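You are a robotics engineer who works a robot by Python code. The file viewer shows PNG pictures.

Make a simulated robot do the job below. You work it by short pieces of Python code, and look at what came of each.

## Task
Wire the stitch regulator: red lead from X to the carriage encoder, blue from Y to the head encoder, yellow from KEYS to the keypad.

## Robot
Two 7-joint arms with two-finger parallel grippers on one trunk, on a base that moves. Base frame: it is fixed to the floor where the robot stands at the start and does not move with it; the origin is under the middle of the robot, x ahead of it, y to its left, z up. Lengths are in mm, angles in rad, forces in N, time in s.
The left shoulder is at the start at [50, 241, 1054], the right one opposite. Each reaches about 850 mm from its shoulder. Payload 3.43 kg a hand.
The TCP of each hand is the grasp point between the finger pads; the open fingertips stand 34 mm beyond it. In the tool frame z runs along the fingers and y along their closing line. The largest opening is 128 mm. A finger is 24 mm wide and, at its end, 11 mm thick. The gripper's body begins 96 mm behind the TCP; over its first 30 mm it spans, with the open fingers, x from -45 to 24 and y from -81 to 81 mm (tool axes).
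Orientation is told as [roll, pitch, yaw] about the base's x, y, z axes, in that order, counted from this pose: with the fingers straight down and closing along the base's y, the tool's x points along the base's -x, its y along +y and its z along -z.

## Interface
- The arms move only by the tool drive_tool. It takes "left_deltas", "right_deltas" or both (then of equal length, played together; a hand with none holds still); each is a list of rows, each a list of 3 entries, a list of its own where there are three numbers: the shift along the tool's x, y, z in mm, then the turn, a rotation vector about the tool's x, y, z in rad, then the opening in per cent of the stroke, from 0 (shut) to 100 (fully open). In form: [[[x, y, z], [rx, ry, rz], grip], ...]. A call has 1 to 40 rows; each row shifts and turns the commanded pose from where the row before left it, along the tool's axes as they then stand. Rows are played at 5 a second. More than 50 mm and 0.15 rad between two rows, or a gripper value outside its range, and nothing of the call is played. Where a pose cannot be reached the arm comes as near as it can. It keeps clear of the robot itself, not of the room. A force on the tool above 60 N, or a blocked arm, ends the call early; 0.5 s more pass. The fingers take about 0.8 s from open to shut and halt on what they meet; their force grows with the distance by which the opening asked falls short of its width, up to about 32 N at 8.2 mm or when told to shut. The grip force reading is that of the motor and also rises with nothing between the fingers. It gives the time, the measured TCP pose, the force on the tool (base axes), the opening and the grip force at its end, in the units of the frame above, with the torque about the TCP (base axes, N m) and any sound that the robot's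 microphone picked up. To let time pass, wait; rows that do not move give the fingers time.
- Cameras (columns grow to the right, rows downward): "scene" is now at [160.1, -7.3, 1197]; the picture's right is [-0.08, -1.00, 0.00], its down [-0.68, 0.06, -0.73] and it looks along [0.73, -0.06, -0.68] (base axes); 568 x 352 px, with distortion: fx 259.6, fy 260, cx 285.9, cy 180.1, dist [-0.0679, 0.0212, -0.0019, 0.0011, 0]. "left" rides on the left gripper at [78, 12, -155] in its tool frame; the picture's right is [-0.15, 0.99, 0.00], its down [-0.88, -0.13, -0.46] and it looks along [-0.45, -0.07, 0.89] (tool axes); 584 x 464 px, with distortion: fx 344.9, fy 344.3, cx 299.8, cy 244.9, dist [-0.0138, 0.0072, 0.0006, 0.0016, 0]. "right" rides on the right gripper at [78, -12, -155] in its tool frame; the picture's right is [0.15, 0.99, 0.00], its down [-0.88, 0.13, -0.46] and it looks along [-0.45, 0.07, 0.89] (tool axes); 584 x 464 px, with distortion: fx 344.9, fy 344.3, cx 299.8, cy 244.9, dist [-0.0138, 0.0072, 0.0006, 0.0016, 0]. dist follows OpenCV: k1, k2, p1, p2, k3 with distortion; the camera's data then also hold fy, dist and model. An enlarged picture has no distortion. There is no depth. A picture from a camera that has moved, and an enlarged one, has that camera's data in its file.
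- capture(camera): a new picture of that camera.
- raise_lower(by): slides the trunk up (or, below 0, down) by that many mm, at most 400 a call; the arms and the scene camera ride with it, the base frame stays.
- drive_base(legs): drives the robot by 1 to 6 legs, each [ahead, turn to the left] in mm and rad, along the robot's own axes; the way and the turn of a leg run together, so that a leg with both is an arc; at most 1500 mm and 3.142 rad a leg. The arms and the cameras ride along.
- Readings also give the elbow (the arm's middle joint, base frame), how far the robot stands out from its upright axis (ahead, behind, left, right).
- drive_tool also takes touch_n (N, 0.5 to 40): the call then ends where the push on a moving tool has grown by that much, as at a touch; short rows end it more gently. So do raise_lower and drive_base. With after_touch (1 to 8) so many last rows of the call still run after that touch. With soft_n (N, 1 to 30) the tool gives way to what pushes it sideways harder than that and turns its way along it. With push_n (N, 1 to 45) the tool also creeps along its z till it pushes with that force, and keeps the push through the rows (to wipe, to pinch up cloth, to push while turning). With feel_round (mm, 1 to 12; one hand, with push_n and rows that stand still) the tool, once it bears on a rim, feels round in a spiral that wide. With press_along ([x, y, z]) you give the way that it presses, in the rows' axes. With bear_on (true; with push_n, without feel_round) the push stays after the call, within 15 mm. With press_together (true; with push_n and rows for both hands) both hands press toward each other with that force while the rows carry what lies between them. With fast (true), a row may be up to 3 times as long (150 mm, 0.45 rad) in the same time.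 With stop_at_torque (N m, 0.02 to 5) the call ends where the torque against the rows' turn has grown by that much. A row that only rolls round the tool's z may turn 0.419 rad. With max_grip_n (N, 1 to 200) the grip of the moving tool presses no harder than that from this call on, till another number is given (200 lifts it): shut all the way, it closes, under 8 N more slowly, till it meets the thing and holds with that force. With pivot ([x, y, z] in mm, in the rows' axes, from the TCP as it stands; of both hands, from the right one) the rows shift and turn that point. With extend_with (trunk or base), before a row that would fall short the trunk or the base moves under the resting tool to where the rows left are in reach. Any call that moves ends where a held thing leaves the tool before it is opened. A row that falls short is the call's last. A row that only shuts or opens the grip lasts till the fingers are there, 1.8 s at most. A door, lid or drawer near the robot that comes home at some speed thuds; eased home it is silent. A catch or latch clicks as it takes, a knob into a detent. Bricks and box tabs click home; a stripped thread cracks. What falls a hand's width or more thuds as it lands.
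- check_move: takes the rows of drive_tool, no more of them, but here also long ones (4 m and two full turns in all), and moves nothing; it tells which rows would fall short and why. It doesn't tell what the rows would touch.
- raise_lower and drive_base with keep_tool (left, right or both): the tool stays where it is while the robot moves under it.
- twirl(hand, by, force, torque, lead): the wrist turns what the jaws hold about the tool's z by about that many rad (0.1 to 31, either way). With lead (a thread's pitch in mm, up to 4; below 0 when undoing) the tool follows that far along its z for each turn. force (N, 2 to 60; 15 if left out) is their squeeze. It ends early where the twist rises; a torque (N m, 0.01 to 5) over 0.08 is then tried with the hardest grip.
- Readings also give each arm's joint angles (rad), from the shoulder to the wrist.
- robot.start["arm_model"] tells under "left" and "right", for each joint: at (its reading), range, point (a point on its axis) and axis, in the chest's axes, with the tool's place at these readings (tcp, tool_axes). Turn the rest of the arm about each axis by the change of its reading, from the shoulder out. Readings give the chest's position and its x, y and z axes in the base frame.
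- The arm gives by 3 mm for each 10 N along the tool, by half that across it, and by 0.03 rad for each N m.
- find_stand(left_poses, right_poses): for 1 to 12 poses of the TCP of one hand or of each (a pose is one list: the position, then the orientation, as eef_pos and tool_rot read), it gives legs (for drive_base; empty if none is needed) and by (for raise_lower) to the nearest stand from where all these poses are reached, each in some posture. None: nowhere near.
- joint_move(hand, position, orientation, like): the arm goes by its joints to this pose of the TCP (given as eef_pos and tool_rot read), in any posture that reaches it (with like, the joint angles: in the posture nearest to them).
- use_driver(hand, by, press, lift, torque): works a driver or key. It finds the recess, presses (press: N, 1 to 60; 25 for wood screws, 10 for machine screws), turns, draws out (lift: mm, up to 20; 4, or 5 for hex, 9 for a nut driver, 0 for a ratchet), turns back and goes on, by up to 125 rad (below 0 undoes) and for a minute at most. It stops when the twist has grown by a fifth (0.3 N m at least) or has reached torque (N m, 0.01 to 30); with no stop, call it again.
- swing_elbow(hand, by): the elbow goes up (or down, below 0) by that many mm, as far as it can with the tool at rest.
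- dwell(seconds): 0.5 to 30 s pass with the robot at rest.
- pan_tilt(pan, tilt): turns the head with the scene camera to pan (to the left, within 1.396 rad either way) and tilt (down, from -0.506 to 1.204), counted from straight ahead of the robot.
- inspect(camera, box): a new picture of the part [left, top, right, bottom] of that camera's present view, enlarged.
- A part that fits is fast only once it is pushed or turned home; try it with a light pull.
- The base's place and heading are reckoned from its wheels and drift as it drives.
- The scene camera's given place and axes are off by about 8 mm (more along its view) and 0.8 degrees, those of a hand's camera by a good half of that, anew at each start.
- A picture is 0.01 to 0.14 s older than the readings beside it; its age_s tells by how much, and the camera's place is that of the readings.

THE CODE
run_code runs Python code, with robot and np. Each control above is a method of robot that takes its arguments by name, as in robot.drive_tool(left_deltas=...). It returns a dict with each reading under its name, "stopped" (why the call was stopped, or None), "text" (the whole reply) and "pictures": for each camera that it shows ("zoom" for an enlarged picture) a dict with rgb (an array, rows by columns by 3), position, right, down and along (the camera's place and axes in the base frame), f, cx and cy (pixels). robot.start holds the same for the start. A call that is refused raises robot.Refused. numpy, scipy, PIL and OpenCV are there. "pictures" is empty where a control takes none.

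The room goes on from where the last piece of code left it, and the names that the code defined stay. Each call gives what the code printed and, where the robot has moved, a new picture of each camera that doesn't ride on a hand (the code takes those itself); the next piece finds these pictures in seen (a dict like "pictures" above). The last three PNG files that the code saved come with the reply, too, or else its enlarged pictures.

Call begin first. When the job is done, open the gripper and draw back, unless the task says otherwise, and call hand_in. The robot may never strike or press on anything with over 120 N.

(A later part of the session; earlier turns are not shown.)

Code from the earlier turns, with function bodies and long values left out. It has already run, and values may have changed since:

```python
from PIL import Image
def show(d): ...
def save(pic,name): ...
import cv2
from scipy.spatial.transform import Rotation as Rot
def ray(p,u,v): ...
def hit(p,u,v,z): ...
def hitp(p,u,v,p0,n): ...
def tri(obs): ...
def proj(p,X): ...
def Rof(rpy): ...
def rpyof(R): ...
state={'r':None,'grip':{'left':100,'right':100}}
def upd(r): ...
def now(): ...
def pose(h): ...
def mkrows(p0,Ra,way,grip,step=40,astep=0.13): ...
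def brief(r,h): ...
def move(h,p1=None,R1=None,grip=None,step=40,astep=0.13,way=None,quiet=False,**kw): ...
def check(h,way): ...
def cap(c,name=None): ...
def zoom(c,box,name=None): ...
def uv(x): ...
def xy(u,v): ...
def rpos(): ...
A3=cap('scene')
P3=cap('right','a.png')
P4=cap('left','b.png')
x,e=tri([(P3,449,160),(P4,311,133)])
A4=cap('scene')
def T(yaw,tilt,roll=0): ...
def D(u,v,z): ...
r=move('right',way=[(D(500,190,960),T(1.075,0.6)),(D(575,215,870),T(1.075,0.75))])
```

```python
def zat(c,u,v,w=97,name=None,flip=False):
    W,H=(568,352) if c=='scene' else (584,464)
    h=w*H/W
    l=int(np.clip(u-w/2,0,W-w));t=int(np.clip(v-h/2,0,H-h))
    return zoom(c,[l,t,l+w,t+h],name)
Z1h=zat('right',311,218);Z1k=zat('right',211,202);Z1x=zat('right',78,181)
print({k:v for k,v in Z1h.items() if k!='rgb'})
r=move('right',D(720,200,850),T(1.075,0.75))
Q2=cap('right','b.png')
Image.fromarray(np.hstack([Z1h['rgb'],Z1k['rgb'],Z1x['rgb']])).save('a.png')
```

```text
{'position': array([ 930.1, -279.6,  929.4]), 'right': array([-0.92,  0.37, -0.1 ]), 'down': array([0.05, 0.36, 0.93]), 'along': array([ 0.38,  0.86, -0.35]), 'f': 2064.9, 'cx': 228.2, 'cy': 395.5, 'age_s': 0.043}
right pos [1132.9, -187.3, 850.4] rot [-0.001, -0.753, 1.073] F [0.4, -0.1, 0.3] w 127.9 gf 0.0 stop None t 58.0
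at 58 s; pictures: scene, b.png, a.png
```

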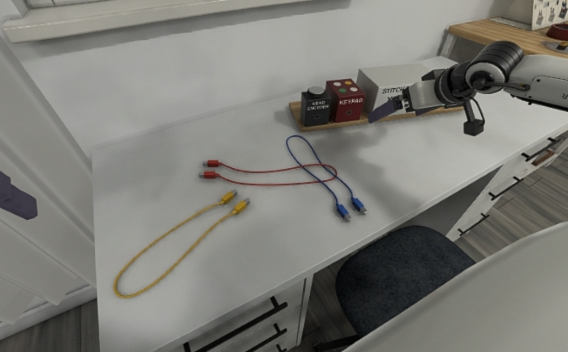

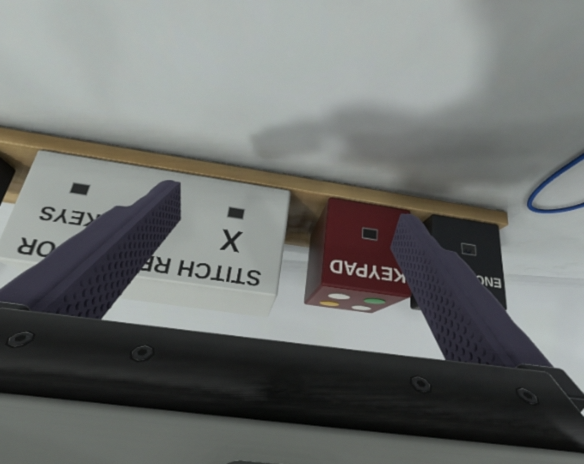

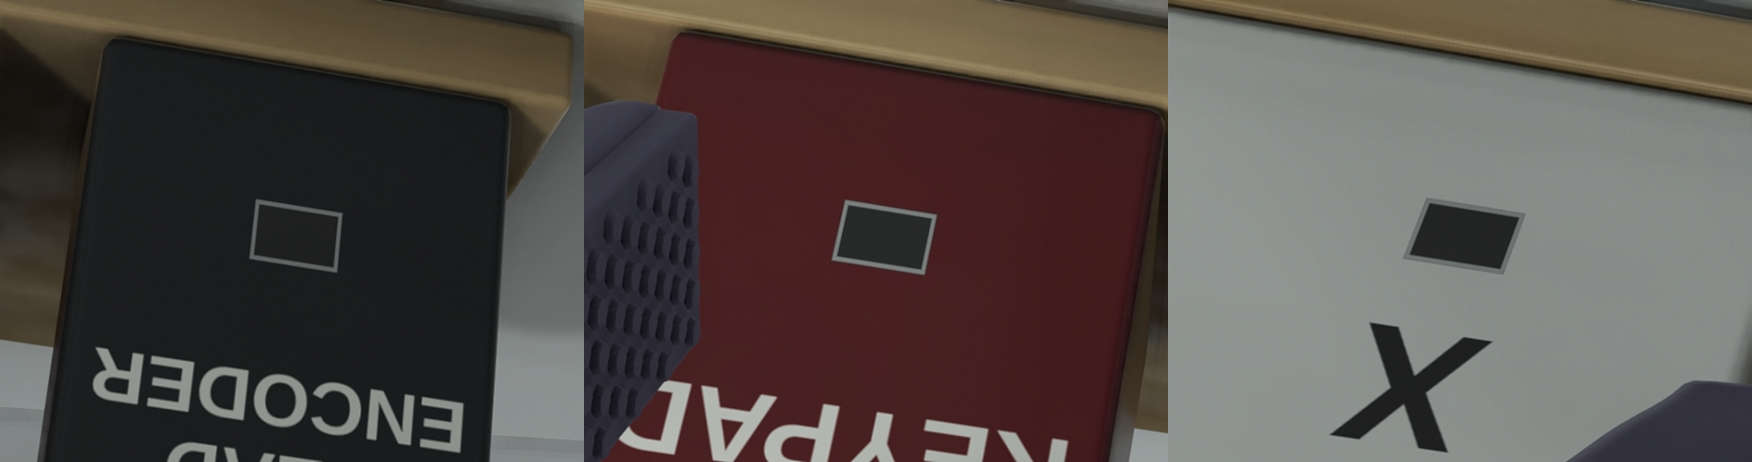

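```python
Z2h=zat('right',468,249);Z2k=zat('right',370,234);Z2x=zat('right',236,213);Z2s=zat('right',80,189)
Image.fromarray(np.vstack([np.hstack([Z2h['rgb'],Z2k['rgb']]),np.hstack([Z2x['rgb'],Z2s['rgb']])])).save('a.png')
sh,e=tri([(Z1h,296,236),(Q2,468,249.5)]);print('head',sh,uv(sh),e)
sk,e=tri([(Z1k,884-584,237),(Q2,370,234)]);print('keypad',sk,uv(sk),e)
sx,e=tri([(Z1x,1464-1168,236),(Q2,236,213)]);print('X',sx,uv(sx),e)
n=np.array([np.cos(1.075),np.sin(1.075),0]);t=np.array([n[1],-n[0],0])
c=np.array([hitp(Z1k,u-584,v,sk,n) for u,v in [(845,200),(937,214),(925,275),(832,260)]]);print((c-sk)@t,(c-sk)[:,2])
c=np.array([hitp(Z1k,u-584,v,sk,n) for u,v in [(849,205),(932,218),(921,270),(837,257)]]);print((c-sk)@t,(c-sk)[:,2])
```

```text
head [1044.95   -2.13  790.05] [587.   353.24] [0.77, 0.77]
keypad [1125.64  -50.75  789.75] [677.73 327.9 ] [0.61, 0.61]
X [1229.66 -110.42  788.29] [793.9  298.14] [0.43, 0.43]
[ 7.05 -7.26 -7.31  7.02] [-6.06 -5.88  4.78  4.43]
[ 6.29 -6.63 -6.56  6.37] [-5.3  -5.07  4.04  3.81]
at 58 s; pictures: a.png
```

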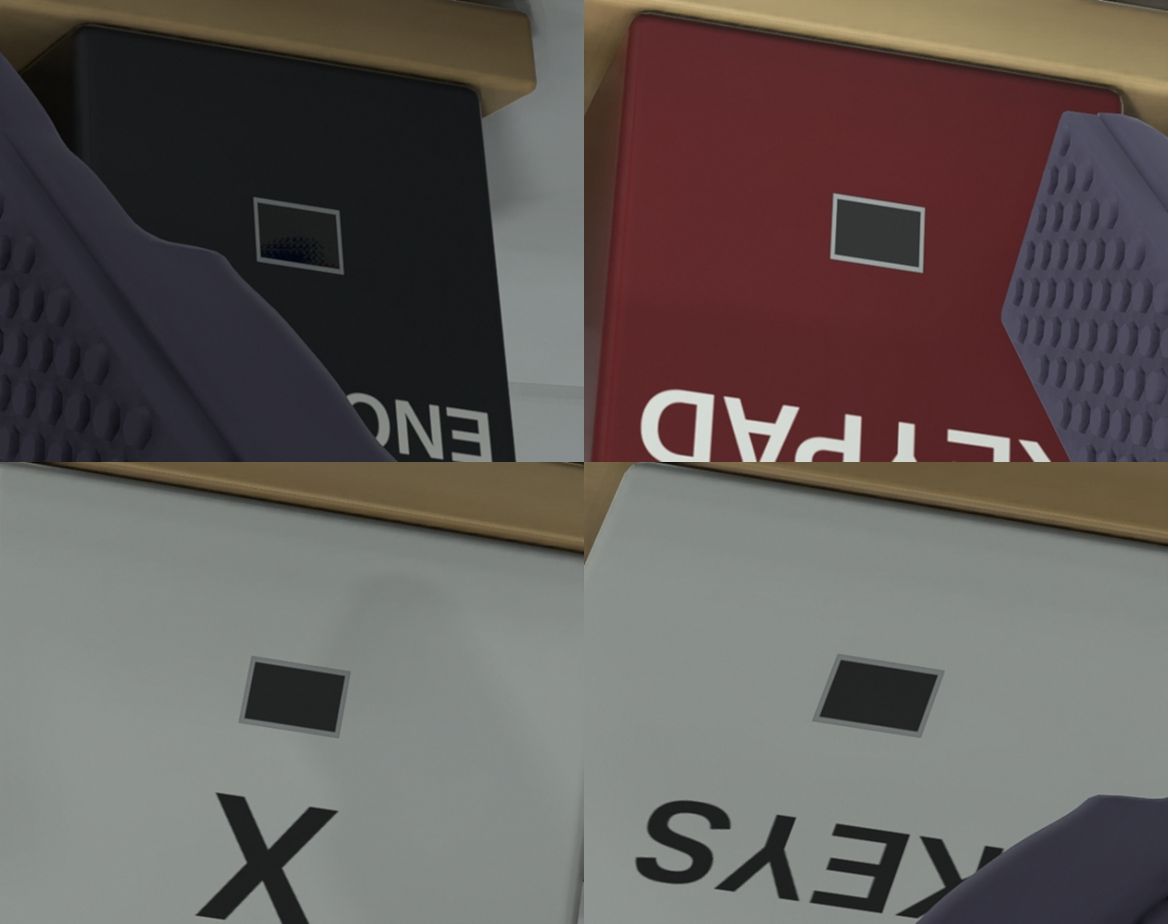

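```python
def view(h,tgt,R,d=85,via=None):
    p=np.array(tgt)-R[:,2]*d
    w=[(p,R)] if via is None else via+[(p,R)]
    tx=check(h,w)
    if 'every row' not in tx: print(tx); return None
    move(h,way=w)
    return cap(h)
def zpt(c,pic,X,w=97,name=None):
    u,v=proj(pic,X)[0]; return zat(c,u,v,w,name)
def tile(ps,name,cols=3):
    ims=[p['rgb'] if isinstance(p,dict) else p for p in ps]
    H=max(i.shape[0] for i in ims);W=max(i.shape[1] for i in ims)
    rows=int(np.ceil(len(ims)/cols));c=min(cols,len(ims))
    o=np.zeros((rows*H,c*W,3),np.uint8)
    for k,i in enumerate(ims): o[(k//cols)*H:(k//cols)*H+i.shape[0],(k%cols)*W:(k%cols)*W+i.shape[1]]=i
    Image.fromarray(o).save(name)
PB=[hit(A4,343,213,747),hit(A4,359,207,747)];PR=[hit(A4,209,175,747),hit(A4,212,164,747)];PY=[hit(A4,229,198,747),hit(A4,241,207,747)]
print([uv(p) for p in PB+PR+PY])
V1=view('right',np.mean(PB,0),T(1.3,0.5),100,via=[(D(620,120,900),T(1.2,0.6))])
Zb=[zpt('right',V1,p) for p in PB]
V2=view('right',np.mean(PY,0),T(1.5,0.5),100)
Zy=[zpt('right',V2,p) for p in PY]
V3=view('right',np.mean(PR,0),T(1.5,0.5),100)
Zr=[zpt('right',V3,p) for p in PR]
tile([Zb[0],Zy[0],Zr[0],Zb[1],Zy[1],Zr[1]],'a.png')
tile([V1,V2,V3],'b.png')
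```

```text
[array([475.39,  85.94]), array([516.06,  81.68]), array([259.93, 338.05]), array([278.92, 373.25]), array([277.19, 244.31]), array([291.14, 207.29])]
right hand would fall short: row 2 (row 2: joint 4 at its end (1 is at the shoulder); short by 52.0 mm and 0.035 rad; the last pose is in reach with the trunk moved by -150.0 mm; with extend_with the robot looks for a place from which the rows are in reach)
Traceback (most recent call last):
  File "code21", line 21, in <module>
    Zb=[zpt('right',V1,p) for p in PB]
        ~~~^^^^^^^^^^^^^^
  File "code21", line 10, in zpt
    u,v=proj(pic,X)[0]; return zat(c,u,v,w,name)
        ~~~~^^^^^^^
  File "code3", line 22, in proj
    X=np.atleast_2d(np.array(X,float))-np.array(p['position'])
                                                ~^^^^^^^^^^^^
TypeError: 'NoneType' object is not subscriptable
at 58 s; pictures: scene
```

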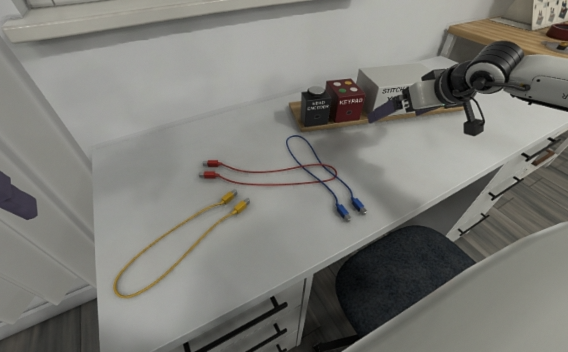

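```python
V1=view('right',np.mean(PB,0)+[0,10,0],T(1.3,0.1),100,via=[(D(620,160,900),T(1.2,0.5))])
Zb=[zpt('right',V1,p) for p in PB]
V2=view('right',np.mean(PY,0),T(1.5,0.4),100)
Zy=[zpt('right',V2,p) for p in PY]
V3=view('right',np.mean(PR,0),T(1.5,0.5),100)
Zr=[zpt('right',V3,p) for p in PR]
tile([Zb[0],Zy[0],Zr[0],Zb[1],Zy[1],Zr[1]],'a.png')
tile([V1,V2,V3],'b.png')
```

```text
right pos [881.5, -236.7, 846.7] rot [-0.005, -0.104, 1.295] F [0.1, -0.3, -0.9] w 127.9 gf 0.2 stop None t 59.9
right pos [714.5, -82.0, 839.5] rot [0.0, -0.399, 1.504] F [0.5, -0.1, 0.1] w 127.9 gf 0.1 stop None t 61.5
right pos [736.7, 36.0, 835.3] rot [0.007, -0.496, 1.498] F [0.2, 0.7, 0.0] w 127.9 gf 0.1 stop None t 62.7
at 63 s; pictures: scene, a.png, b.png
```

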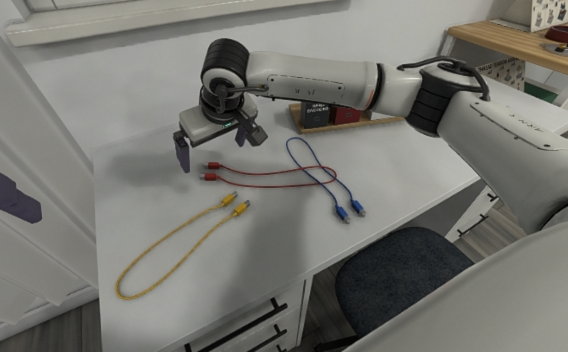

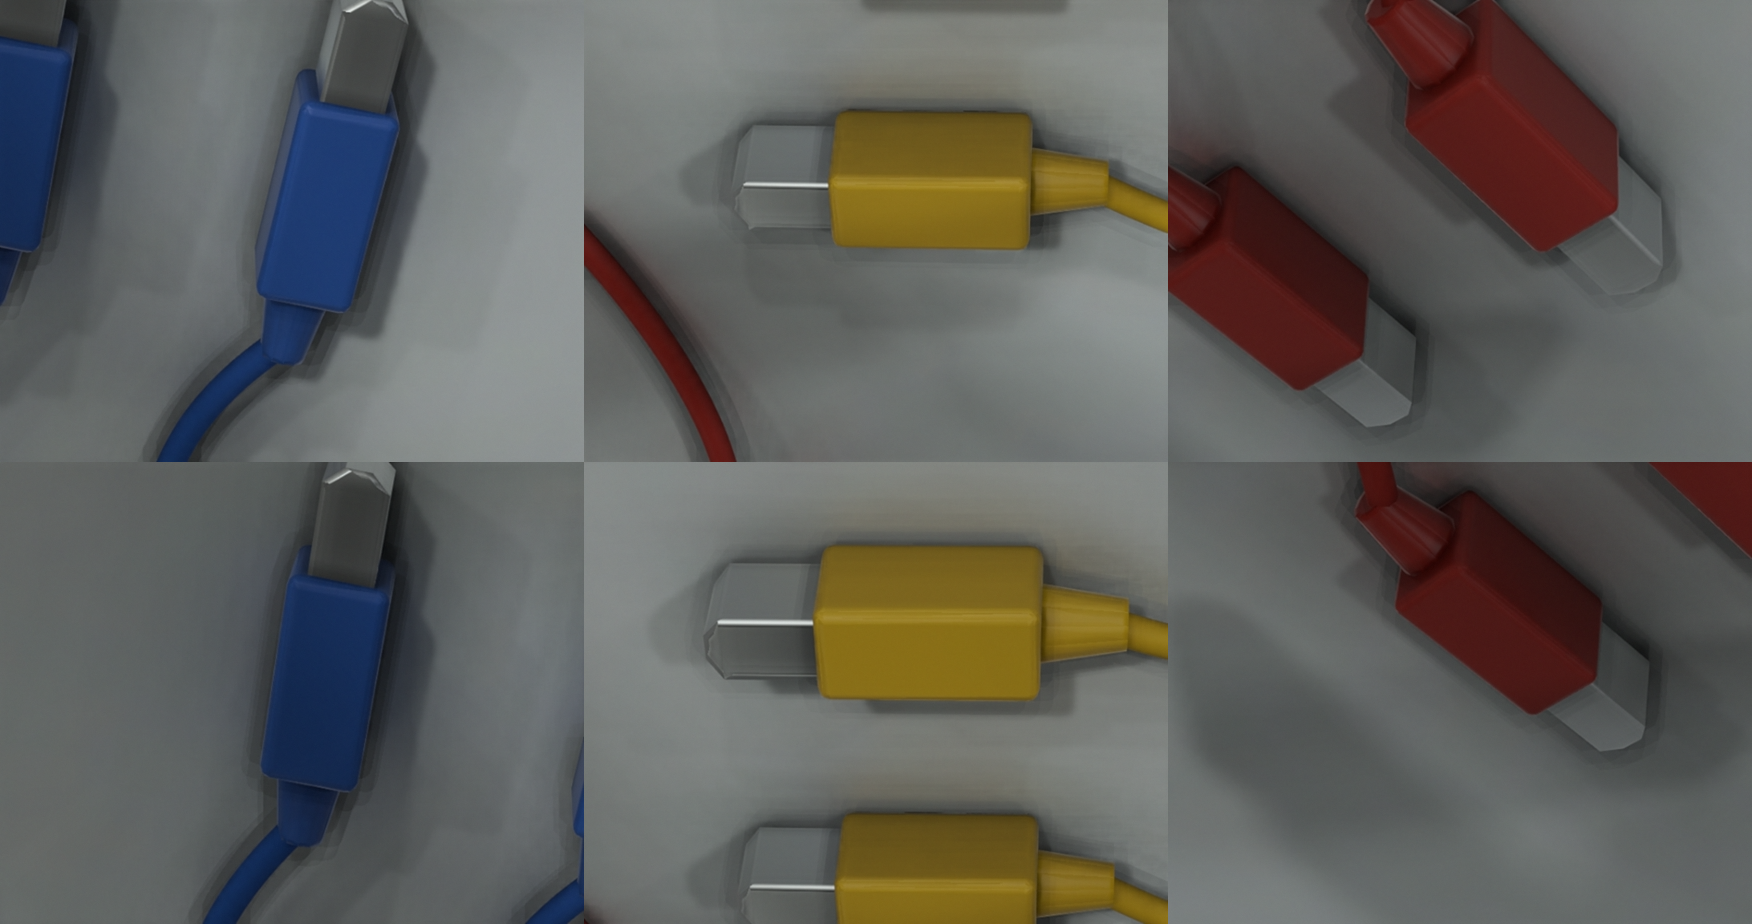

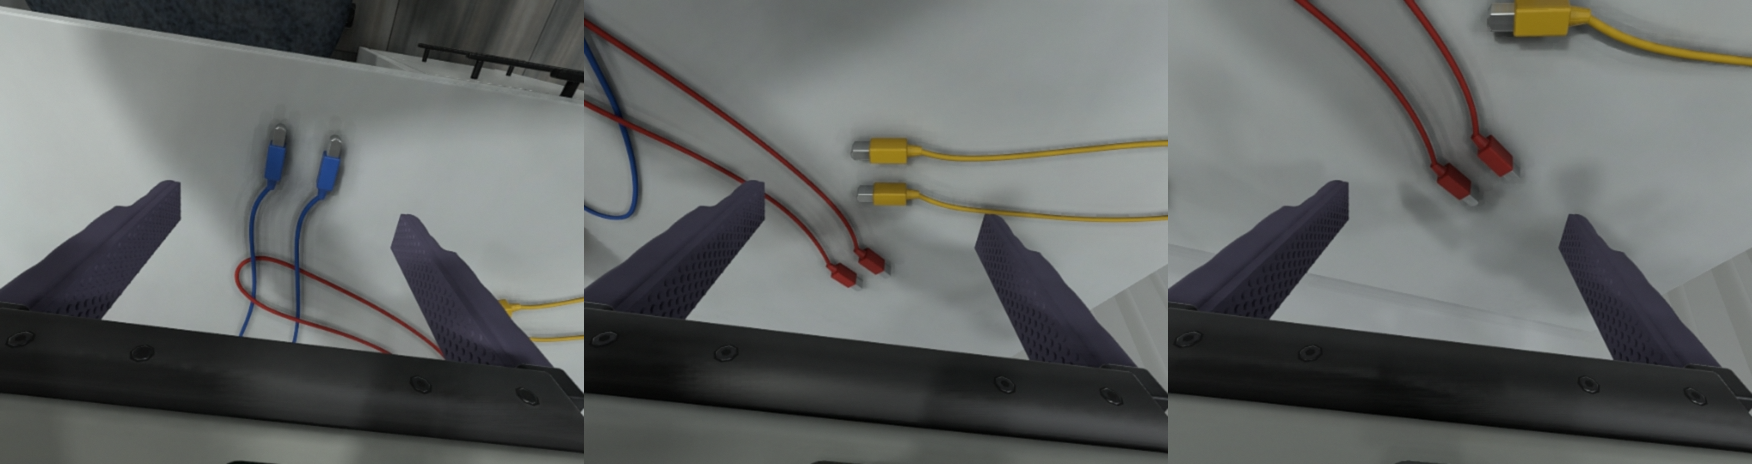

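```python
# yellow second plug, top face corners
for zt in (755,758):
    c=np.array([hit(Zy[1],u-584,v-462,zt) for u,v in [(815,610),(1041,610),(1039,699),(818,698)]])
    print('yellow top',np.linalg.norm(c[0]-c[1]),np.linalg.norm(c[1]-c[2]))
    ax=(c[0]-c[1]);ax/=np.linalg.norm(ax);nn=np.cross(ax,[0,0,1])
    b=hitp(Zy[1],930-584,545-462,c[0],nn);print('height',zt-b[2])
    c=np.array([hit(Zb[1],u,v-462,zt) for u,v in [(289,577),(389,590),(358,791),(262,779)]])
    print('blue top',np.linalg.norm(c[0]-c[1]),np.linalg.norm(c[1]-c[2]))
    c=np.array([hit(Zb[1],u,v-462,zt-2) for u,v in [(308,574),(380,585),(322,482),(352,470)]])
    print('blue shell',np.linalg.norm(c[0]-c[1]),np.linalg.norm(c[0]-c[2]))
print(tri([(V2,864-584+5,198),(V3,1490-1168+3,22)]))
print(tri([(Zy[0],831-584,181),(V3,1515-1168,17)]),tri([(Zy[0],1029-584,247),(V3,1568-1168,36)]))
```

```text
yellow top 25.200455252657 11.904602077227418
height 12.948818312471758
blue top 11.696720765984386 25.310825694143688
blue shell 8.503690382334131 10.746587747012853
yellow top 24.8168866795571 11.723405698578585
height 12.751728231612105
blue top 11.549159107876909 24.991513343082186
blue shell 8.397305598568439 10.612143363188718
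(array([730.5 , -29.73, 746.76]), [3.02, 3.02])
(array([723.91, -34.03, 747.68]), [0.69, 0.69]) (array([697.33, -29.84, 752.33]), [0.61, 0.61])
at 63 s; pictures: none, as the robot has not moved
```

```python
from scipy import ndimage as ndi
from scipy.optimize import least_squares
def darkquad(z,thr=None):
    g=cv2.GaussianBlur(z['rgb'].astype(np.float32).mean(2),(0,0),1)
    H,W=g.shape
    bg=np.percentile(g[H//2-90:H//2+90,W//2-110:W//2+110],70);lo=np.percentile(g[H//2-90:H//2+90,W//2-110:W//2+110],2)
    m=g<(lo+0.38*(bg-lo))
    lab,nl=ndi.label(m);best=None
    for i in range(1,nl+1):
        ys,xs=np.nonzero(lab==i)
        if len(xs)<1200 or len(xs)>20000: continue
        cs=cv2.findContours((lab==i).astype(np.uint8),cv2.RETR_EXTERNAL,cv2.CHAIN_APPROX_NONE)[0][0]
        if len(xs)/cv2.contourArea(cv2.convexHull(cs))<0.95: continue
        d=np.hypot(xs.mean()-W/2,ys.mean()-H/2)
        if best is None or d<best[0]: best=(d,xs.mean(),ys.mean(),len(xs))
    return best
ss=hitp(Z2s,879-584,696-462,sx,n);sy=(ss+sx)/2
print(ss,sy,np.linalg.norm(ss-sx))
cal=[]
r=move('right',D(500,200,930),T(1.3,0.6))
views=[(sx,1.075,0.75,0,130),(sy,0.6,0.8,0,130),(sy,1.075,1.0,0,150),(sx,1.5,0.8,0,130),(sx,1.075,0.7,0.5,140),(sx,1.0,0.7,-0.5,140),(sx,0.7,0.5,0,170),(sy,0.9,0.8,0,95)]
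zs=[]
for tg,yw,tl,ro,d in views:
    R=T(yw,tl,ro);p=tg-R[:,2]*d
    tx=check('right',[(p,R)])
    if 'every row' not in tx: print(tx[:150]);continue
    move('right',p,R,quiet=True);now()
    pic=cap('right');pp,RRr=pose('right')
    for j,s in enumerate((sx,sy,ss)):
        u,v=proj(pic,s)[0]
        if not(50<u<534 and 40<v<300): continue
        z=zat('right',u,v);b=darkquad(z)
        if b and b[0]<70: cal.append((j,z,b[1],b[2],pp,RRr));zs.append(z['rgb'][132:332,172:412])
        print(j,b)
tile(zs,'a.png',6)
```

```text
[1347.19 -173.98  785.68] [1288.42 -142.2   786.99] 133.64015376178173
right pos [920.3, -127.7, 928.9] rot [0.002, -0.606, 1.295] F [-0.7, 0.3, -0.5] w 127.9 gf 0.1 stop None t 64.5
0 (np.float64(5.930654800938763), np.float64(297.9132341723875), np.float64(231.454233409611), 5244)
1 (np.float64(15.545811957761918), np.float64(307.16526710737895), np.float64(227.5813828836877), 5597)
2 (np.float64(11.182252740869718), np.float64(302.2353535353535), np.float64(226.496632996633), 5940)
0 (np.float64(9.966733478456208), np.float64(283.0205329153605), np.float64(235.32492163009405), 6380)
1 (np.float64(6.715781426128861), np.float64(285.28594217347955), np.float64(230.84785643070788), 5015)
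2 (np.float64(13.508521691457647), np.float64(279.1397390868038), np.float64(226.86552935273457), 3986)
0 (np.float64(8.840664630770423), np.float64(288.5264227642276), np.float64(239.12967479674796), 4920)
1 (np.float64(15.001196113285244), np.float64(301.1192660550459), np.float64(242.911123853211), 5232)
2 (np.float64(19.489519632280633), np.float64(306.8318679346851), np.float64(243.64345953705364), 5573)
0 (np.float64(8.412797732560824), np.float64(288.7812767780634), np.float64(238.77270779777206), 4668)
1 (np.float64(20.477974383349277), np.float64(308.3977621091355), np.float64(243.26624770079707), 6524)
2 (np.float64(41.703429676727154), np.float64(330.50147928994085), np.float64(247.0253592561285), 9464)
0 (np.float64(12.378749643492615), np.float64(292.22432962720734), np.float64(218.6232831916285), 4587)
1 (np.float64(23.608707159059996), np.float64(301.2256373169409), np.float64(209.2684867112638), 5531)
2 None
right hand would fall short: row 1 (row 1: joint 2, 5 at its end (1 is at the shoulder); short by 37.0 mm and 0.332 rad; another posture of the arm re
right hand would fall short: row 1 (row 1: joint 2, 5 at its end (1 is at the shoulder); short by 32.0 mm and 0.192 rad; another posture of the arm re
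0 (np.float64(2.943203513791907), np.float64(291.1726206708481), np.float64(228.1754840469048), 7334)
1 (np.float64(5.913748028419517), np.float64(296.19311334289813), np.float64(226.82984218077476), 6970)
2 (np.float64(9.876757512055798), np.float64(296.01106395877537), np.float64(221.97438617762958), 6598)
at 77 s; pictures: scene, a.png
```

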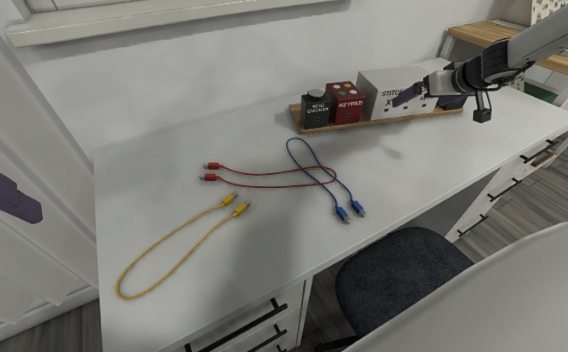

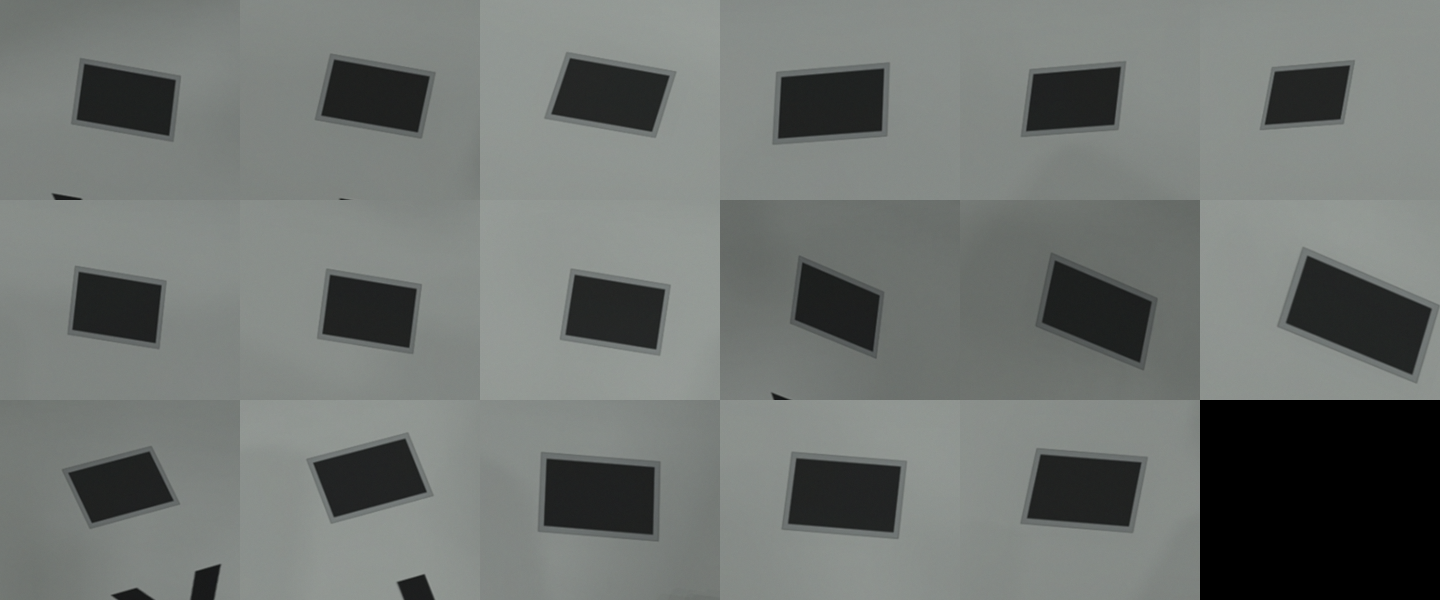

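```python
def corr(p,c):
    if c is None: return p
    q=dict(p);M=np.stack([p['right'],p['down'],p['along']],1).astype(float)
    q['position']=np.array(p['position'])+M@c[:3]
    M=M@Rot.from_rotvec(c[3:]).as_matrix()
    q['right'],q['down'],q['along']=M[:,0],M[:,1],M[:,2]
    return q
def res(x):
    c=x[:6];P=x[6:].reshape(-1,3);o=[]
    for j,z,u,v,pp,RRr in cal:
        o+=list((proj(corr(z,c),P[j])[0]-[u,v])/3)
    return np.r_[o,c[:3]/3,c[3:]/0.006]
x0=np.r_[np.zeros(6),sx,sy,ss]
sol=least_squares(res,x0,x_scale=[1,1,1,.003,.003,.003]+[1]*9)
print(np.round(sol.x[:6],4).tolist());print(sol.x[6:].reshape(-1,3));print((res(sol.x)*3)[:-6].reshape(-1,2).T)
cov=np.linalg.inv(sol.jac.T@sol.jac);print(np.sqrt(np.diag(cov)).round(4).tolist())
P=sol.x[6:].reshape(-1,3);print(np.arctan2(*(P[2]-P[0])[[1,0]])+np.pi/2)
```

```text
[3.8122, 1.9721, -3.4486, 0.005, 0.0036, -0.007]
[[1225.32 -109.46  787.73]
 [1282.24 -143.07  787.96]
 [1339.24 -176.45  788.08]]
[[-4.37 -4.21 -3.94  4.45  4.12  3.44 -0.36 -1.17 -2.11  4.45  4.05  2.95
   0.87 -0.32 -4.97 -2.27 -0.2 ]
 [ 2.82  2.19  1.75 -5.91 -4.33 -2.04 -1.31 -1.34 -1.21  0.4  -0.59 -1.38
   1.14  1.34  2.72  2.68  2.77]]
[1.1643, 1.1504, 0.9369, 0.0035, 0.0038, 0.0029, 0.5669, 0.8065, 0.7538, 0.6103, 0.7595, 0.7245, 0.7701, 0.7497, 0.8059]
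1.0392354458567918
at 77 s; pictures: none, as the robot has not moved
```

```python
CAL={'right':sol.x[:6].copy(),'left':None,'scene':None}
SOCK={'X':P[0].copy(),'Y':P[1].copy(),'KEYS':P[2].copy()}
def totool(p,h):
    pp,R=pose(h);q=dict(p)
    q['position']=R.T@(np.array(p['position'])-pp)
    for k in('right','down','along'): q[k]=R.T@np.array(p[k])
    return q
def mark(p,X,col=(0,255,0),img=None):
    im=np.ascontiguousarray(p['rgb'].copy()) if img is None else img
    for u,v in proj(p,X):
        if abs(u)<5000 and abs(v)<5000: cv2.drawMarker(im,(int(round(u)),int(round(v))),col,cv2.MARKER_CROSS,9,1)
    return im
r=move('right',way=[(D(700,150,880),T(1.075,0.6)),(D(660,150,850),T(1.075,0.0))]);now()
ims=[]
for u,v,s in((178,200,-1),(400,232,1)):
    z=zat('right',u,v);pts=[[12,s*64,34],[-12,s*64,34],[12,s*75,34]]
    im=mark(totool(z,'right'),pts,(255,0,0));ims.append(mark(totool(corr(z,CAL['right']),'right'),pts,(0,255,0),im))
r=move('right',grip=12);now();w=state['r']['right_gripper_width'];print(w)
z=zat('right',290,215);pts=[[a,s*w/2,34] for a in(12,-12) for s in(1,-1)]+[[12,s*(w/2+11),34] for s in(1,-1)]
im=mark(totool(z,'right'),pts,(255,0,0));ims.append(mark(totool(corr(z,CAL['right']),'right'),pts,(0,255,0),im))
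tile(ims,'a.png')
cap('right','b.png')
```

```text
right pos [1096.7, -229.1, 876.7] rot [0.0, -0.587, 1.08] F [-0.3, -0.4, -1.0] w 127.9 gf 0.1 stop None t 78.6
right pos [1096.7, -228.9, 876.8] rot [0.002, -0.587, 1.08] F [-0.2, -0.6, -0.3] w 15.4 gf 0.0 stop None t 80.9
15.4
at 81 s; pictures: scene, a.png, b.png
```

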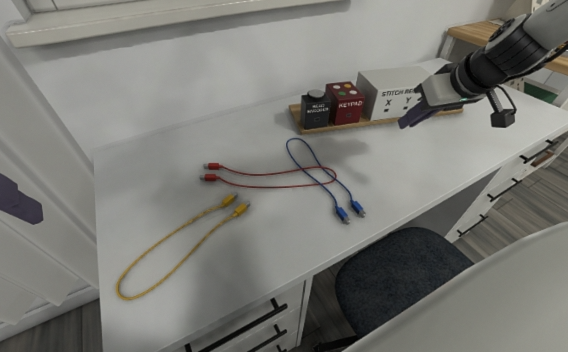

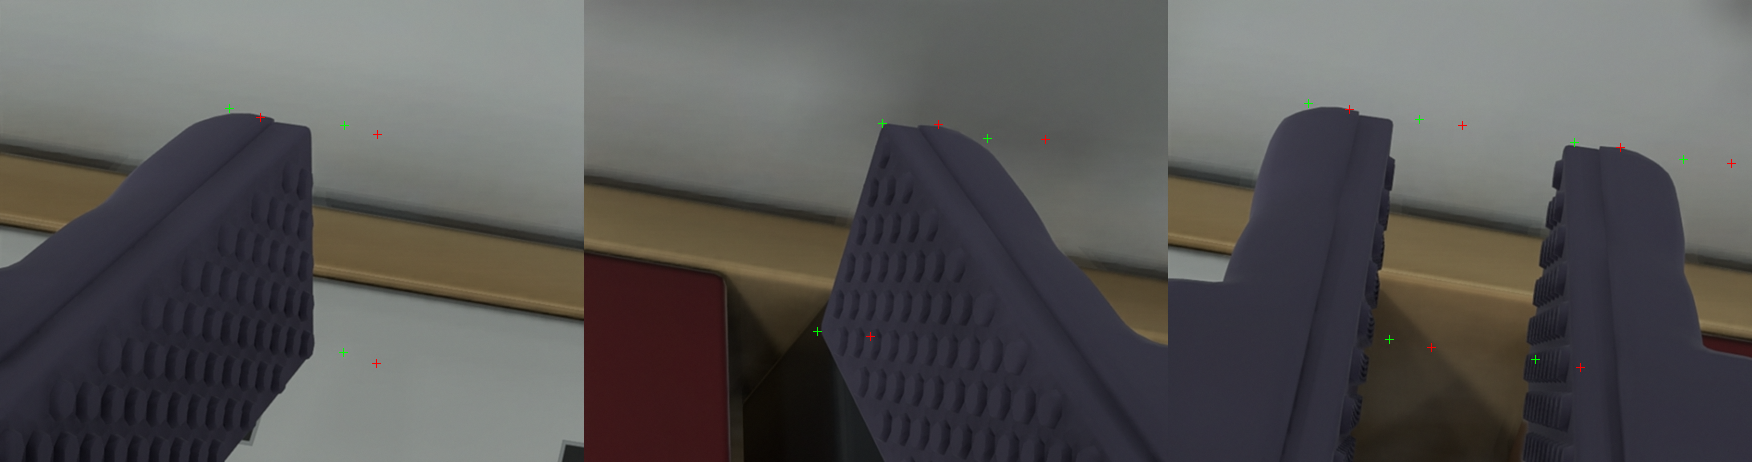

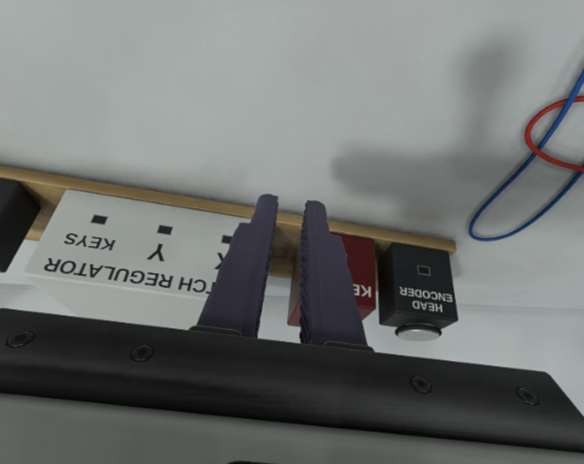

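```python
ZF=totool(z,'right')
def res2(x):
    q=proj(corr(ZF,x[:6]),[[12,0,34]])[0]-[311.5,133.5]
    return np.r_[res(x),q[0]/2,q[1]/5]
sol=least_squares(res2,sol.x,x_scale=[1,1,1,.003,.003,.003]+[1]*9)
print(np.round(sol.x[:6],4).tolist());P=sol.x[6:].reshape(-1,3);print(P);print((res2(sol.x)*3))
CAL['right']=sol.x[:6].copy();SOCK={'X':P[0].copy(),'Y':P[1].copy(),'KEYS':P[2].copy()}
print(np.arctan2(*(P[2]-P[0])[[1,0]])+np.pi/2)
print(state['r']['right_joint angles'],state['r']['right_elbow'])
print(check('right',[(D(660,150,850),T(1.075,0.0))]))
```

```text
[6.1586, 2.0219, -2.9627, 0.0063, 0.0, -0.01]
[[1224.38 -108.95  787.32]
 [1281.31 -142.39  787.6 ]
 [1338.46 -175.76  787.71]]
[-4.51  3.18 -3.64  2.62 -2.84  1.41  4.8  -6.99  4.36 -5.04  3.3  -3.12
  0.78 -0.05 -0.4  -0.37 -1.93 -1.25  3.43  2.09  3.17  1.54  2.48  0.36
 -0.79 -1.29 -1.97 -1.66 -5.41  3.28 -3.17  3.02 -1.63  2.07  6.16  2.02
 -2.96  3.15  0.02 -4.99  2.43 -0.71]
1.041033769080654
[-0.283, 2.559, -0.593, 1.944, -2.8, -0.134, -0.953] [905.2, -498.0, 1301.4]
right hand would fall short: row 1 (row 1: joint 2, 5 at its end (1 is at the shoulder); short by 45.0 mm and 0.576 rad; another posture of the arm reaches the last pose; with extend_with the robot looks for a place from which the rows are in reach)
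at 81 s; pictures: scene
```

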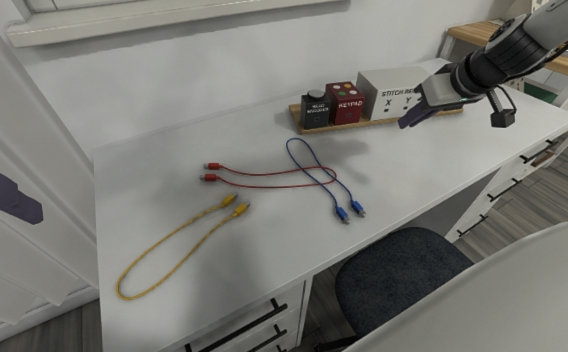

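```python
AM=robot.start['arm_model']
def rod(a,t):
    K=np.array([[0,-a[2],a[1]],[a[2],0,-a[0]],[-a[1],a[0],0]]);return np.eye(3)+np.sin(t)*K+(1-np.cos(t))*K@K
def fk(h,q):
    m=AM[h];R=np.eye(3);t=np.zeros(3);pts=[];axs=[]
    for i in range(7):
        a=np.array(m['axis'][i]);a=a/np.linalg.norm(a);c=np.array(m['point'][i])
        pts.append(R@c+t);axs.append(R@a)
        Ri=rod(a,q[i]-m['at'][i]);t=t+R@(c-Ri@c);R=R@Ri
    return R@np.array(m['tcp'])+t,R@np.array(m['tool_axes']).T,np.array(pts),np.array(axs)
def chest():
    r=state['r'];return np.array(r['chest position'],float),np.array(r['chest axes'],float).T
def ik(h,p,R,q0,ch=None,it=80):
    c,C=chest() if ch is None else ch
    p=C.T@(np.array(p)-c);R=C.T@R;q=np.array(q0,float);rg=np.array(AM[h]['range']);mid=rg.mean(1);half=(rg[:,1]-rg[:,0])/2
    for k in range(it):
        x,Rx,pts,axs=fk(h,q)
        e=np.r_[(p-x)/300,Rot.from_matrix(R@Rx.T).as_rotvec()]
        J=np.vstack([np.cross(axs,x-pts).T/300,axs.T])
        Jp=J.T@np.linalg.inv(J@J.T+1e-3*np.eye(6))
        dq=Jp@e
        if k<it-15: dq+=(np.eye(7)-np.linalg.pinv(J)@J)@(-0.25*((q-mid)/half)**5/half)
        q=np.clip(q+dq*min(1,0.3/max(1e-9,np.abs(dq).max())),rg[:,0]+.01,rg[:,1]-.01)
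    x,Rx,pts,axs=fk(h,q)
    err=np.linalg.norm(p-x)+300*np.linalg.norm(Rot.from_matrix(R@Rx.T).as_rotvec())
    return q,err,np.min(np.minimum(q-rg[:,0],rg[:,1]-q)),C@pts[3]+c
QN={'right':[1.684,0.478,-1.143,1.789,-1.669,1.941,-1.888],'left':[1.936,0.607,-1.464,1.812,-1.485,1.698,-1.925]}
q=state['r']['right_joint angles'];c,C=chest();x,Rx,pts,axs=fk('right',q);print(C@x+c,pose('right')[0],rpyof(C@Rx))
NY=1.041;n=np.array([np.cos(NY),np.sin(NY),0]);t=np.array([n[1],-n[0],0])
for nm,s in [('head',sh),('keypad',sk),('X',SOCK['X']),('Y',SOCK['Y']),('KEYS',SOCK['KEYS'])]:
    for tl in(0.5,0.7):
        R=T(NY,tl);print(nm,tl,ik('right',s-n*15-R[:,2]*30,R,QN['right']))
print(ik('right',D(660,150,850),T(1.075,0.0),QN['right']))
```

```text
[1098.29 -228.6   875.94] [1096.7 -229.   876.8] [ 0.   -0.59  1.08]
head 0.5 (array([ 1.47,  1.01, -1.53,  1.44, -1.96,  1.14, -2.37]), np.float64(2.9876851345671314e-13), np.float64(0.63487534283558), array([1001.09, -423.99, 1040.72]))
head 0.7 (array([ 1.36,  1.11, -1.5 ,  1.65, -2.24,  1.01, -2.15]), np.float64(1.2842107307868455e-13), np.float64(0.6173516808640098), array([1009.72, -455.84, 1027.49]))
keypad 0.5 (array([ 1.4 ,  1.16, -1.45,  1.38, -1.88,  1.09, -2.61]), np.float64(3.1448855622563804e-13), np.float64(0.3896471939378894), array([1013.98, -471.48, 1036.98]))
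keypad 0.7 (array([ 1.28,  1.28, -1.41,  1.58, -2.11,  0.88, -2.4 ]), np.float64(8.933589164065724e-14), np.float64(0.6000000297314387), array([1018.34, -509.71, 1030.01]))
X 0.5 (array([ 1.32,  1.25, -1.35,  1.14, -1.71,  1.03, -2.99]), np.float64(2.4306803362517826e-13), np.float64(0.014267939714854627), array([1017.97, -500.56, 1034.36]))
X 0.7 (array([ 1.19,  1.39, -1.33,  1.36, -1.81,  0.75, -2.83]), np.float64(1.5382700437041639e-13), np.float64(0.17491460302899364), array([1019.06, -545.58, 1035.28]))
Y 0.5 (array([ 1.33,  1.24, -1.33,  0.9 , -1.59,  1.03, -2.99]), np.float64(78.12305412823764), np.float64(0.009999999999999787), array([1017.58, -496.81, 1034.28]))
Y 0.7 (array([ 1.13,  1.4 , -1.25,  1.16, -1.59,  0.73, -2.99]), np.float64(46.499337788588896), np.float64(0.009999999999999787), array([1018.73, -548.76, 1033.26]))
KEYS 0.5 (array([ 1.33,  1.11, -1.17,  0.46, -1.56,  1.1 , -2.99]), np.float64(187.10244590350632), np.float64(0.009999999999999787), array([1010.44, -458.02, 1029.35]))
KEYS 0.7 (array([ 0.89,  1.31, -0.83,  0.85, -1.52,  0.85, -2.99]), np.float64(151.0796110727572), np.float64(0.009999999999999787), array([1016.39, -532.4 , 1009.14]))
(array([ 1.57,  1.31, -1.49,  1.51, -1.58,  1.66, -2.72]), np.float64(1.7603128418526753e-13), np.float64(0.2847835422825722), array([1019.88, -514.2 , 1060.18]))
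at 81 s; pictures: none, as the robot has not moved
```

```python
QN['right']=[1.5,0.9,-1.4,1.7,1.45,-1.4,0.6]
for nm,s in [('head',sh),('keypad',sk),('X',SOCK['X']),('Y',SOCK['Y']),('KEYS',SOCK['KEYS'])]:
    for tl in(0.5,0.7):
        R=T(NY,tl);q,e,m,el=ik('right',s-n*15-R[:,2]*30,R,QN['right']);print(nm,tl,q,round(e,1),round(m,2),el)
r=move('right',D(560,170,1000),T(1.2,0.8))
print(r['right_joint angles'])
p,R=D(480,200,1000),T(1.3,0.7)
q,e,m,el=ik('right',p,R,QN['right']);print(q,e,m,el)
try:
    r=upd(robot.joint_move(hand='right',position=p.tolist(),orientation=rpyof(R).tolist(),like=q.tolist()));print(r['text'])
except robot.Refused as ex: print(ex)
```

```text
head 0.5 [ 1.36  1.   -1.37  1.44  1.12 -1.2   0.75] 0.0 0.81 [ 999.81 -424.59 1023.84]
head 0.7 [ 1.24  1.1  -1.34  1.65  0.87 -1.06  0.95] 0.0 0.87 [1008.1  -457.55 1011.65]
keypad 0.5 [ 1.31  1.15 -1.32  1.38  1.23 -1.12  0.52] 0.0 0.88 [1013.1  -471.65 1026.56]
keypad 0.7 [ 1.2   1.27 -1.3   1.58  1.02 -0.91  0.72] 0.0 0.93 [1017.67 -510.45 1023.02]
X 0.5 [ 1.27  1.25 -1.27  1.14  1.41 -1.05  0.15] 0.0 0.95 [1017.54 -500.55 1029.36]
X 0.7 [ 1.16  1.39 -1.29  1.36  1.33 -0.75  0.31] 0.0 1.15 [1018.92 -545.79 1033.53]
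Y 0.5 [ 1.27  1.23 -1.23  0.9   1.51 -1.06 -0.11] 0.0 0.86 [1017.06 -496.43 1028.74]
Y 0.7 [ 1.14  1.4  -1.27  1.15  1.56 -0.73 -0.01] 0.0 1.12 [1018.79 -548.61 1033.88]
KEYS 0.5 [ 1.33  1.1  -1.15  0.44  1.56 -1.11 -0.48] 0.0 0.4 [1009.65 -454.93 1028.98]
KEYS 0.7 [ 1.11  1.34 -1.19  0.85  1.77 -0.79 -0.37] 0.0 0.81 [1018.59 -532.19 1025.73]
right pos [1088.1, -225.9, 884.4] rot [0.006, -0.597, 1.086] F [-0.6, 0.7, 0.2] w 15.4 gf 0.1 stop None t 81.9
[-0.26, 2.574, -0.588, 1.97, -2.793, -0.127, -0.953]
[ 1.75  1.26 -1.33  2.14  1.3  -1.43  0.87] 1.5032389252348945e-13 0.37306213392272225 [1016.97 -505.48 1083.71]
clock: 87.8
left_eef_pos: [387.1, -64.7, 999.8]
left_tool_rot: [0.001, -0.301, 1.294]
left_wrist_force: [0.5, -0.1, 0.2]
left_moment: [0.02, 0.02, 0.02]
left_gripper_width: 128.0
left_grasp_force: 0.0
left_joint angles: [1.93, 0.894, -1.41, 2.119, -1.431, 1.73, -1.897]
left_elbow: [76.7, -151.6, 1144.5]
right_eef_pos: [902.3, -121.7, 999.3]
right_tool_rot: [0.003, -0.699, 1.297]
right_wrist_force: [0.5, -0.2, -0.4]
right_moment: [0.01, 0.0, -0.02]
right_gripper_width: 15.4
right_grasp_force: 0.1
right_joint angles: [1.595, 1.26, -1.178, 2.154, 1.272, -1.461, 0.866]
right_elbow: [1018.0, -504.0, 1078.0]
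trunk travel left (down, up): [-230.0, 171.0]
robot x, y, heading: [465.5, -514.1, 1.294]
stands out: [527.0, 280.0, 533.0, 597.0]
chest position: [462.7, -511.8, 1067.0]
chest axes: [[0.2749, 0.9615, -0.0001], [-0.9615, 0.2749, 0.0], [0.0, 0.0001, 1.0]]
head pan, tilt: [-0.499, 0.799]
at 88 s; pictures: scene
```

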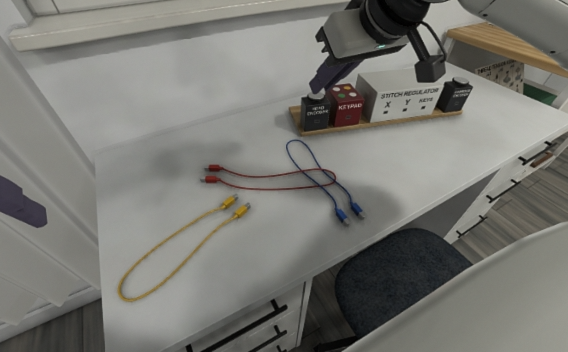

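```python
def move(h,p1=None,R1=None,grip=None,step=40,astep=0.13,way=None,quiet=False,**kw):
    p,R=pose(h)
    if grip is not None: state['grip'][h]=grip
    if way is None: way=[(p if p1 is None else p1,R1)]
    rows=mkrows(p,R,way,state['grip'][h],step,astep)
    for i in range(0,len(rows),40):
        r=upd(robot.drive_tool(**{h+'_deltas':rows[i:i+40]},**kw))
        if r['stopped']: break
    e=np.linalg.norm(pose(h)[0]-np.array(way[-1][0]))
    extra=[l for l in r['text'].split('\n') if not any(l.startswith(k) for k in('clock','left_','right_','trunk tr','robot x','stands','chest','head pan'))]
    if extra: print('  >>',' | '.join(extra)[:400])
    if e>5 and 'touch_n' not in kw: print('  !! short by',round(e,1),r[h+'_joint angles'])
    if not quiet: brief(r,h)
    return r
for (u,v) in((400,120),(700,190)):
    r=move('right',way=[(D(u,v+30,900),T(1.2,0.15)),(D(u,v,800),T(1.1,0))],grip=0)
    r=move('right',D(u,v,760),step=2,touch_n=3)
    now();print('tip z',pose('right')[0][2]-34,state['r']['right_mean force'])
    r=move('right',D(u,v,850),quiet=True)
```

```text
>> right joints allow a turn about the tool's z of: [1.745, -4.189]
right pos [802.1, -177.3, 801.1] rot [-0.004, -0.002, 1.098] F [-0.3, 0.4, 0.2] w 0.1 gf 23.3 stop None t 89.9
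  >> right joints allow a turn about the tool's z of: [1.745, -4.189] | stopped in row 15 (right hand): the force on the tool changed by as much as was asked; the commanded pose now lies on the row's line, as far along as the tool got
right pos [802.2, -177.3, 775.0] rot [-0.006, -0.001, 1.097] F [0.0, -0.3, 0.5] w 0.1 gf 23.1 stop stopped in row 15 (right hand): the force on the tool changed by as much as was asked; the commanded pose now lies on the row's line, as far along as the tool got t 93.3
tip z 739.8 [-0.02, -0.01, 0.26]
  >> right joints allow a turn about the tool's z of: [1.745, -4.189]
  >> right joints allow a turn about the tool's z of: [2.793, -3.142]
right pos [1113.3, -188.3, 798.8] rot [0.01, -0.004, 1.098] F [-0.7, -0.1, -0.3] w 0.1 gf 23.0 stop None t 97.6
  >> right joints allow a turn about the tool's z of: [2.793, -3.142] | stopped in row 16 (right hand): the force on the tool changed by as much as was asked; the commanded pose now lies on the row's line, as far along as the tool got
right pos [1109.8, -186.5, 774.1] rot [0.005, -0.002, 1.1] F [-0.2, 0.3, 0.7] w 0.1 gf 23.5 stop stopped in row 16 (right hand): the force on the tool changed by as much as was asked; the commanded pose now lies on the row's line, as far along as the tool got t 101.2
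tip z 740.3 [-0.43, -0.52, 0.0]
  >> right joints allow a turn about the tool's z of: [2.793, -3.142]
at 103 s; pictures: scene
```

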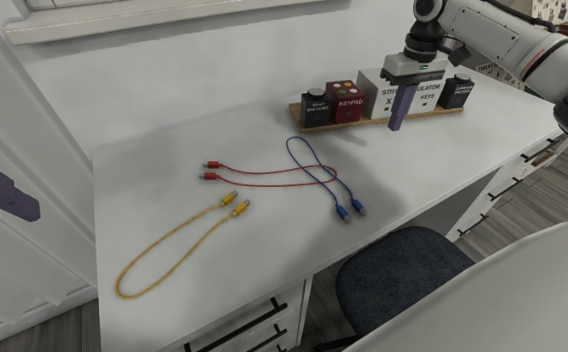

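```python
ZD=740.0
def cmask(rgb,col):
    a=rgb.astype(np.float32);a=cv2.GaussianBlur(a,(0,0),0.8);R_,G_,B_=a[...,0],a[...,1],a[...,2];s=R_+G_+B_+20
    if col=='red': return ((R_-G_)/s>0.16)&((R_-B_)/s>0.16)
    if col=='blue': return ((B_-R_)/s>0.16)&((B_-G_)/s>0.07)
    if col=='yellow': return ((R_-B_)/s>0.16)&((G_-B_)/s>0.11)
def sdf(m):
    m=m.astype(np.uint8);return cv2.distanceTransform(1-m,cv2.DIST_L2,5)-cv2.distanceTransform(m,cv2.DIST_L2,5)
SG=np.array([[a,b,c] for a in(-1,1) for b in(-1,1) for c in(-1,1)],float)
def boxpts(c,R,d,rr=0.8):
    d=np.array(d)/2
    P_=np.vstack([SG*(d-rr+rr*np.array(e)) for e in([1,0,0],[0,1,0],[0,0,1],[.7,.7,0],[.7,0,.7],[0,.7,.7])])
    return c+P_@R.T
def outline(p,X,N=72):
    uvp=proj(p,X);hull=uvp[cv2.convexHull(uvp.astype(np.float32),returnPoints=False)[:,0]]
    c=hull.mean(0) if False else proj(p,X.mean(0))[0]
    ang=np.arange(N)*2*np.pi/N;dirs=np.stack([np.cos(ang),np.sin(ang)],1)
    e=np.roll(hull,-1,0)-hull;nr=np.stack([e[:,1],-e[:,0]],1);nr/=np.linalg.norm(nr,axis=1)[:,None]+1e-9
    dd=((hull-c)*nr).sum(1);nr*=np.sign(dd)[:,None];dd=np.abs(dd)
    den=dirs@nr.T;tt=np.where(den>1e-6,dd/np.maximum(den,1e-6),1e9).min(1)
    return c+dirs*tt[:,None]
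def samp(F,pts): return ndi.map_coordinates(F,[pts[:,1],pts[:,0]],order=1,mode='nearest')
def Rz(a): return Rot.from_euler('z',a).as_matrix()
def drawbox(p,c,R,d,im,col=(0,255,0)):
    q=proj(p,c+(SG*np.array(d)/2)@R.T)
    for i in range(8):
        for j in range(i):
            if np.abs(SG[i]-SG[j]).sum()==2: cv2.line(im,tuple(np.round(q[i]).astype(int)),tuple(np.round(q[j]).astype(int)),col,1,cv2.LINE_AA)
    return im
def czpt(h,X,w=97):
    pic=corr(cap(h),CAL[h]);return corr(zpt(h,pic,X,w),CAL[h])
g=hit(corr(V3,CAL['right']),1455-1168,183,747);print(g,uv(g))
vs=[]
move('right',way=[(D(500,200,900),T(1.3,0.2))],grip=70,quiet=True)
for yw,tl in((2.25,0.0),(1.3,0.6),(2.25,0.6)):
    R=T(yw,tl);move('right',g-R[:,2]*85,R);now()
    vs.append(czpt('right',g))
tile(vs,'a.png')
```

```text
[743.04  81.84 747.  ] [273.62 353.64]
  >> right joints allow a turn about the tool's z of: [2.269, -3.665]
  >> right hand out of reach, approached as far as the arm can: row 8 (row 8: the arm is stretched; short by 3.0 mm and 0.017 rad) | right joints allow a turn about the tool's z of: [3.665, -2.269]
right pos [744.5, 78.9, 830.6] rot [-0.002, 0.002, 2.243] F [0.3, -0.1, -0.1] w 89.9 gf 0.1 stop None t 106.7
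  >> right joints allow a turn about the tool's z of: [2.793, -4.538]
right pos [731.8, 34.6, 817.8] rot [0.014, -0.601, 1.289] F [0.0, 0.0, 0.3] w 89.9 gf 0.0 stop None t 109.7
  >> right joints allow a turn about the tool's z of: [3.316, -2.618]
right pos [770.9, 46.9, 818.8] rot [0.0, -0.6, 2.255] F [-0.3, 0.2, 0.0] w 89.9 gf 0.1 stop None t 112.3
at 113 s; pictures: scene, a.png
```

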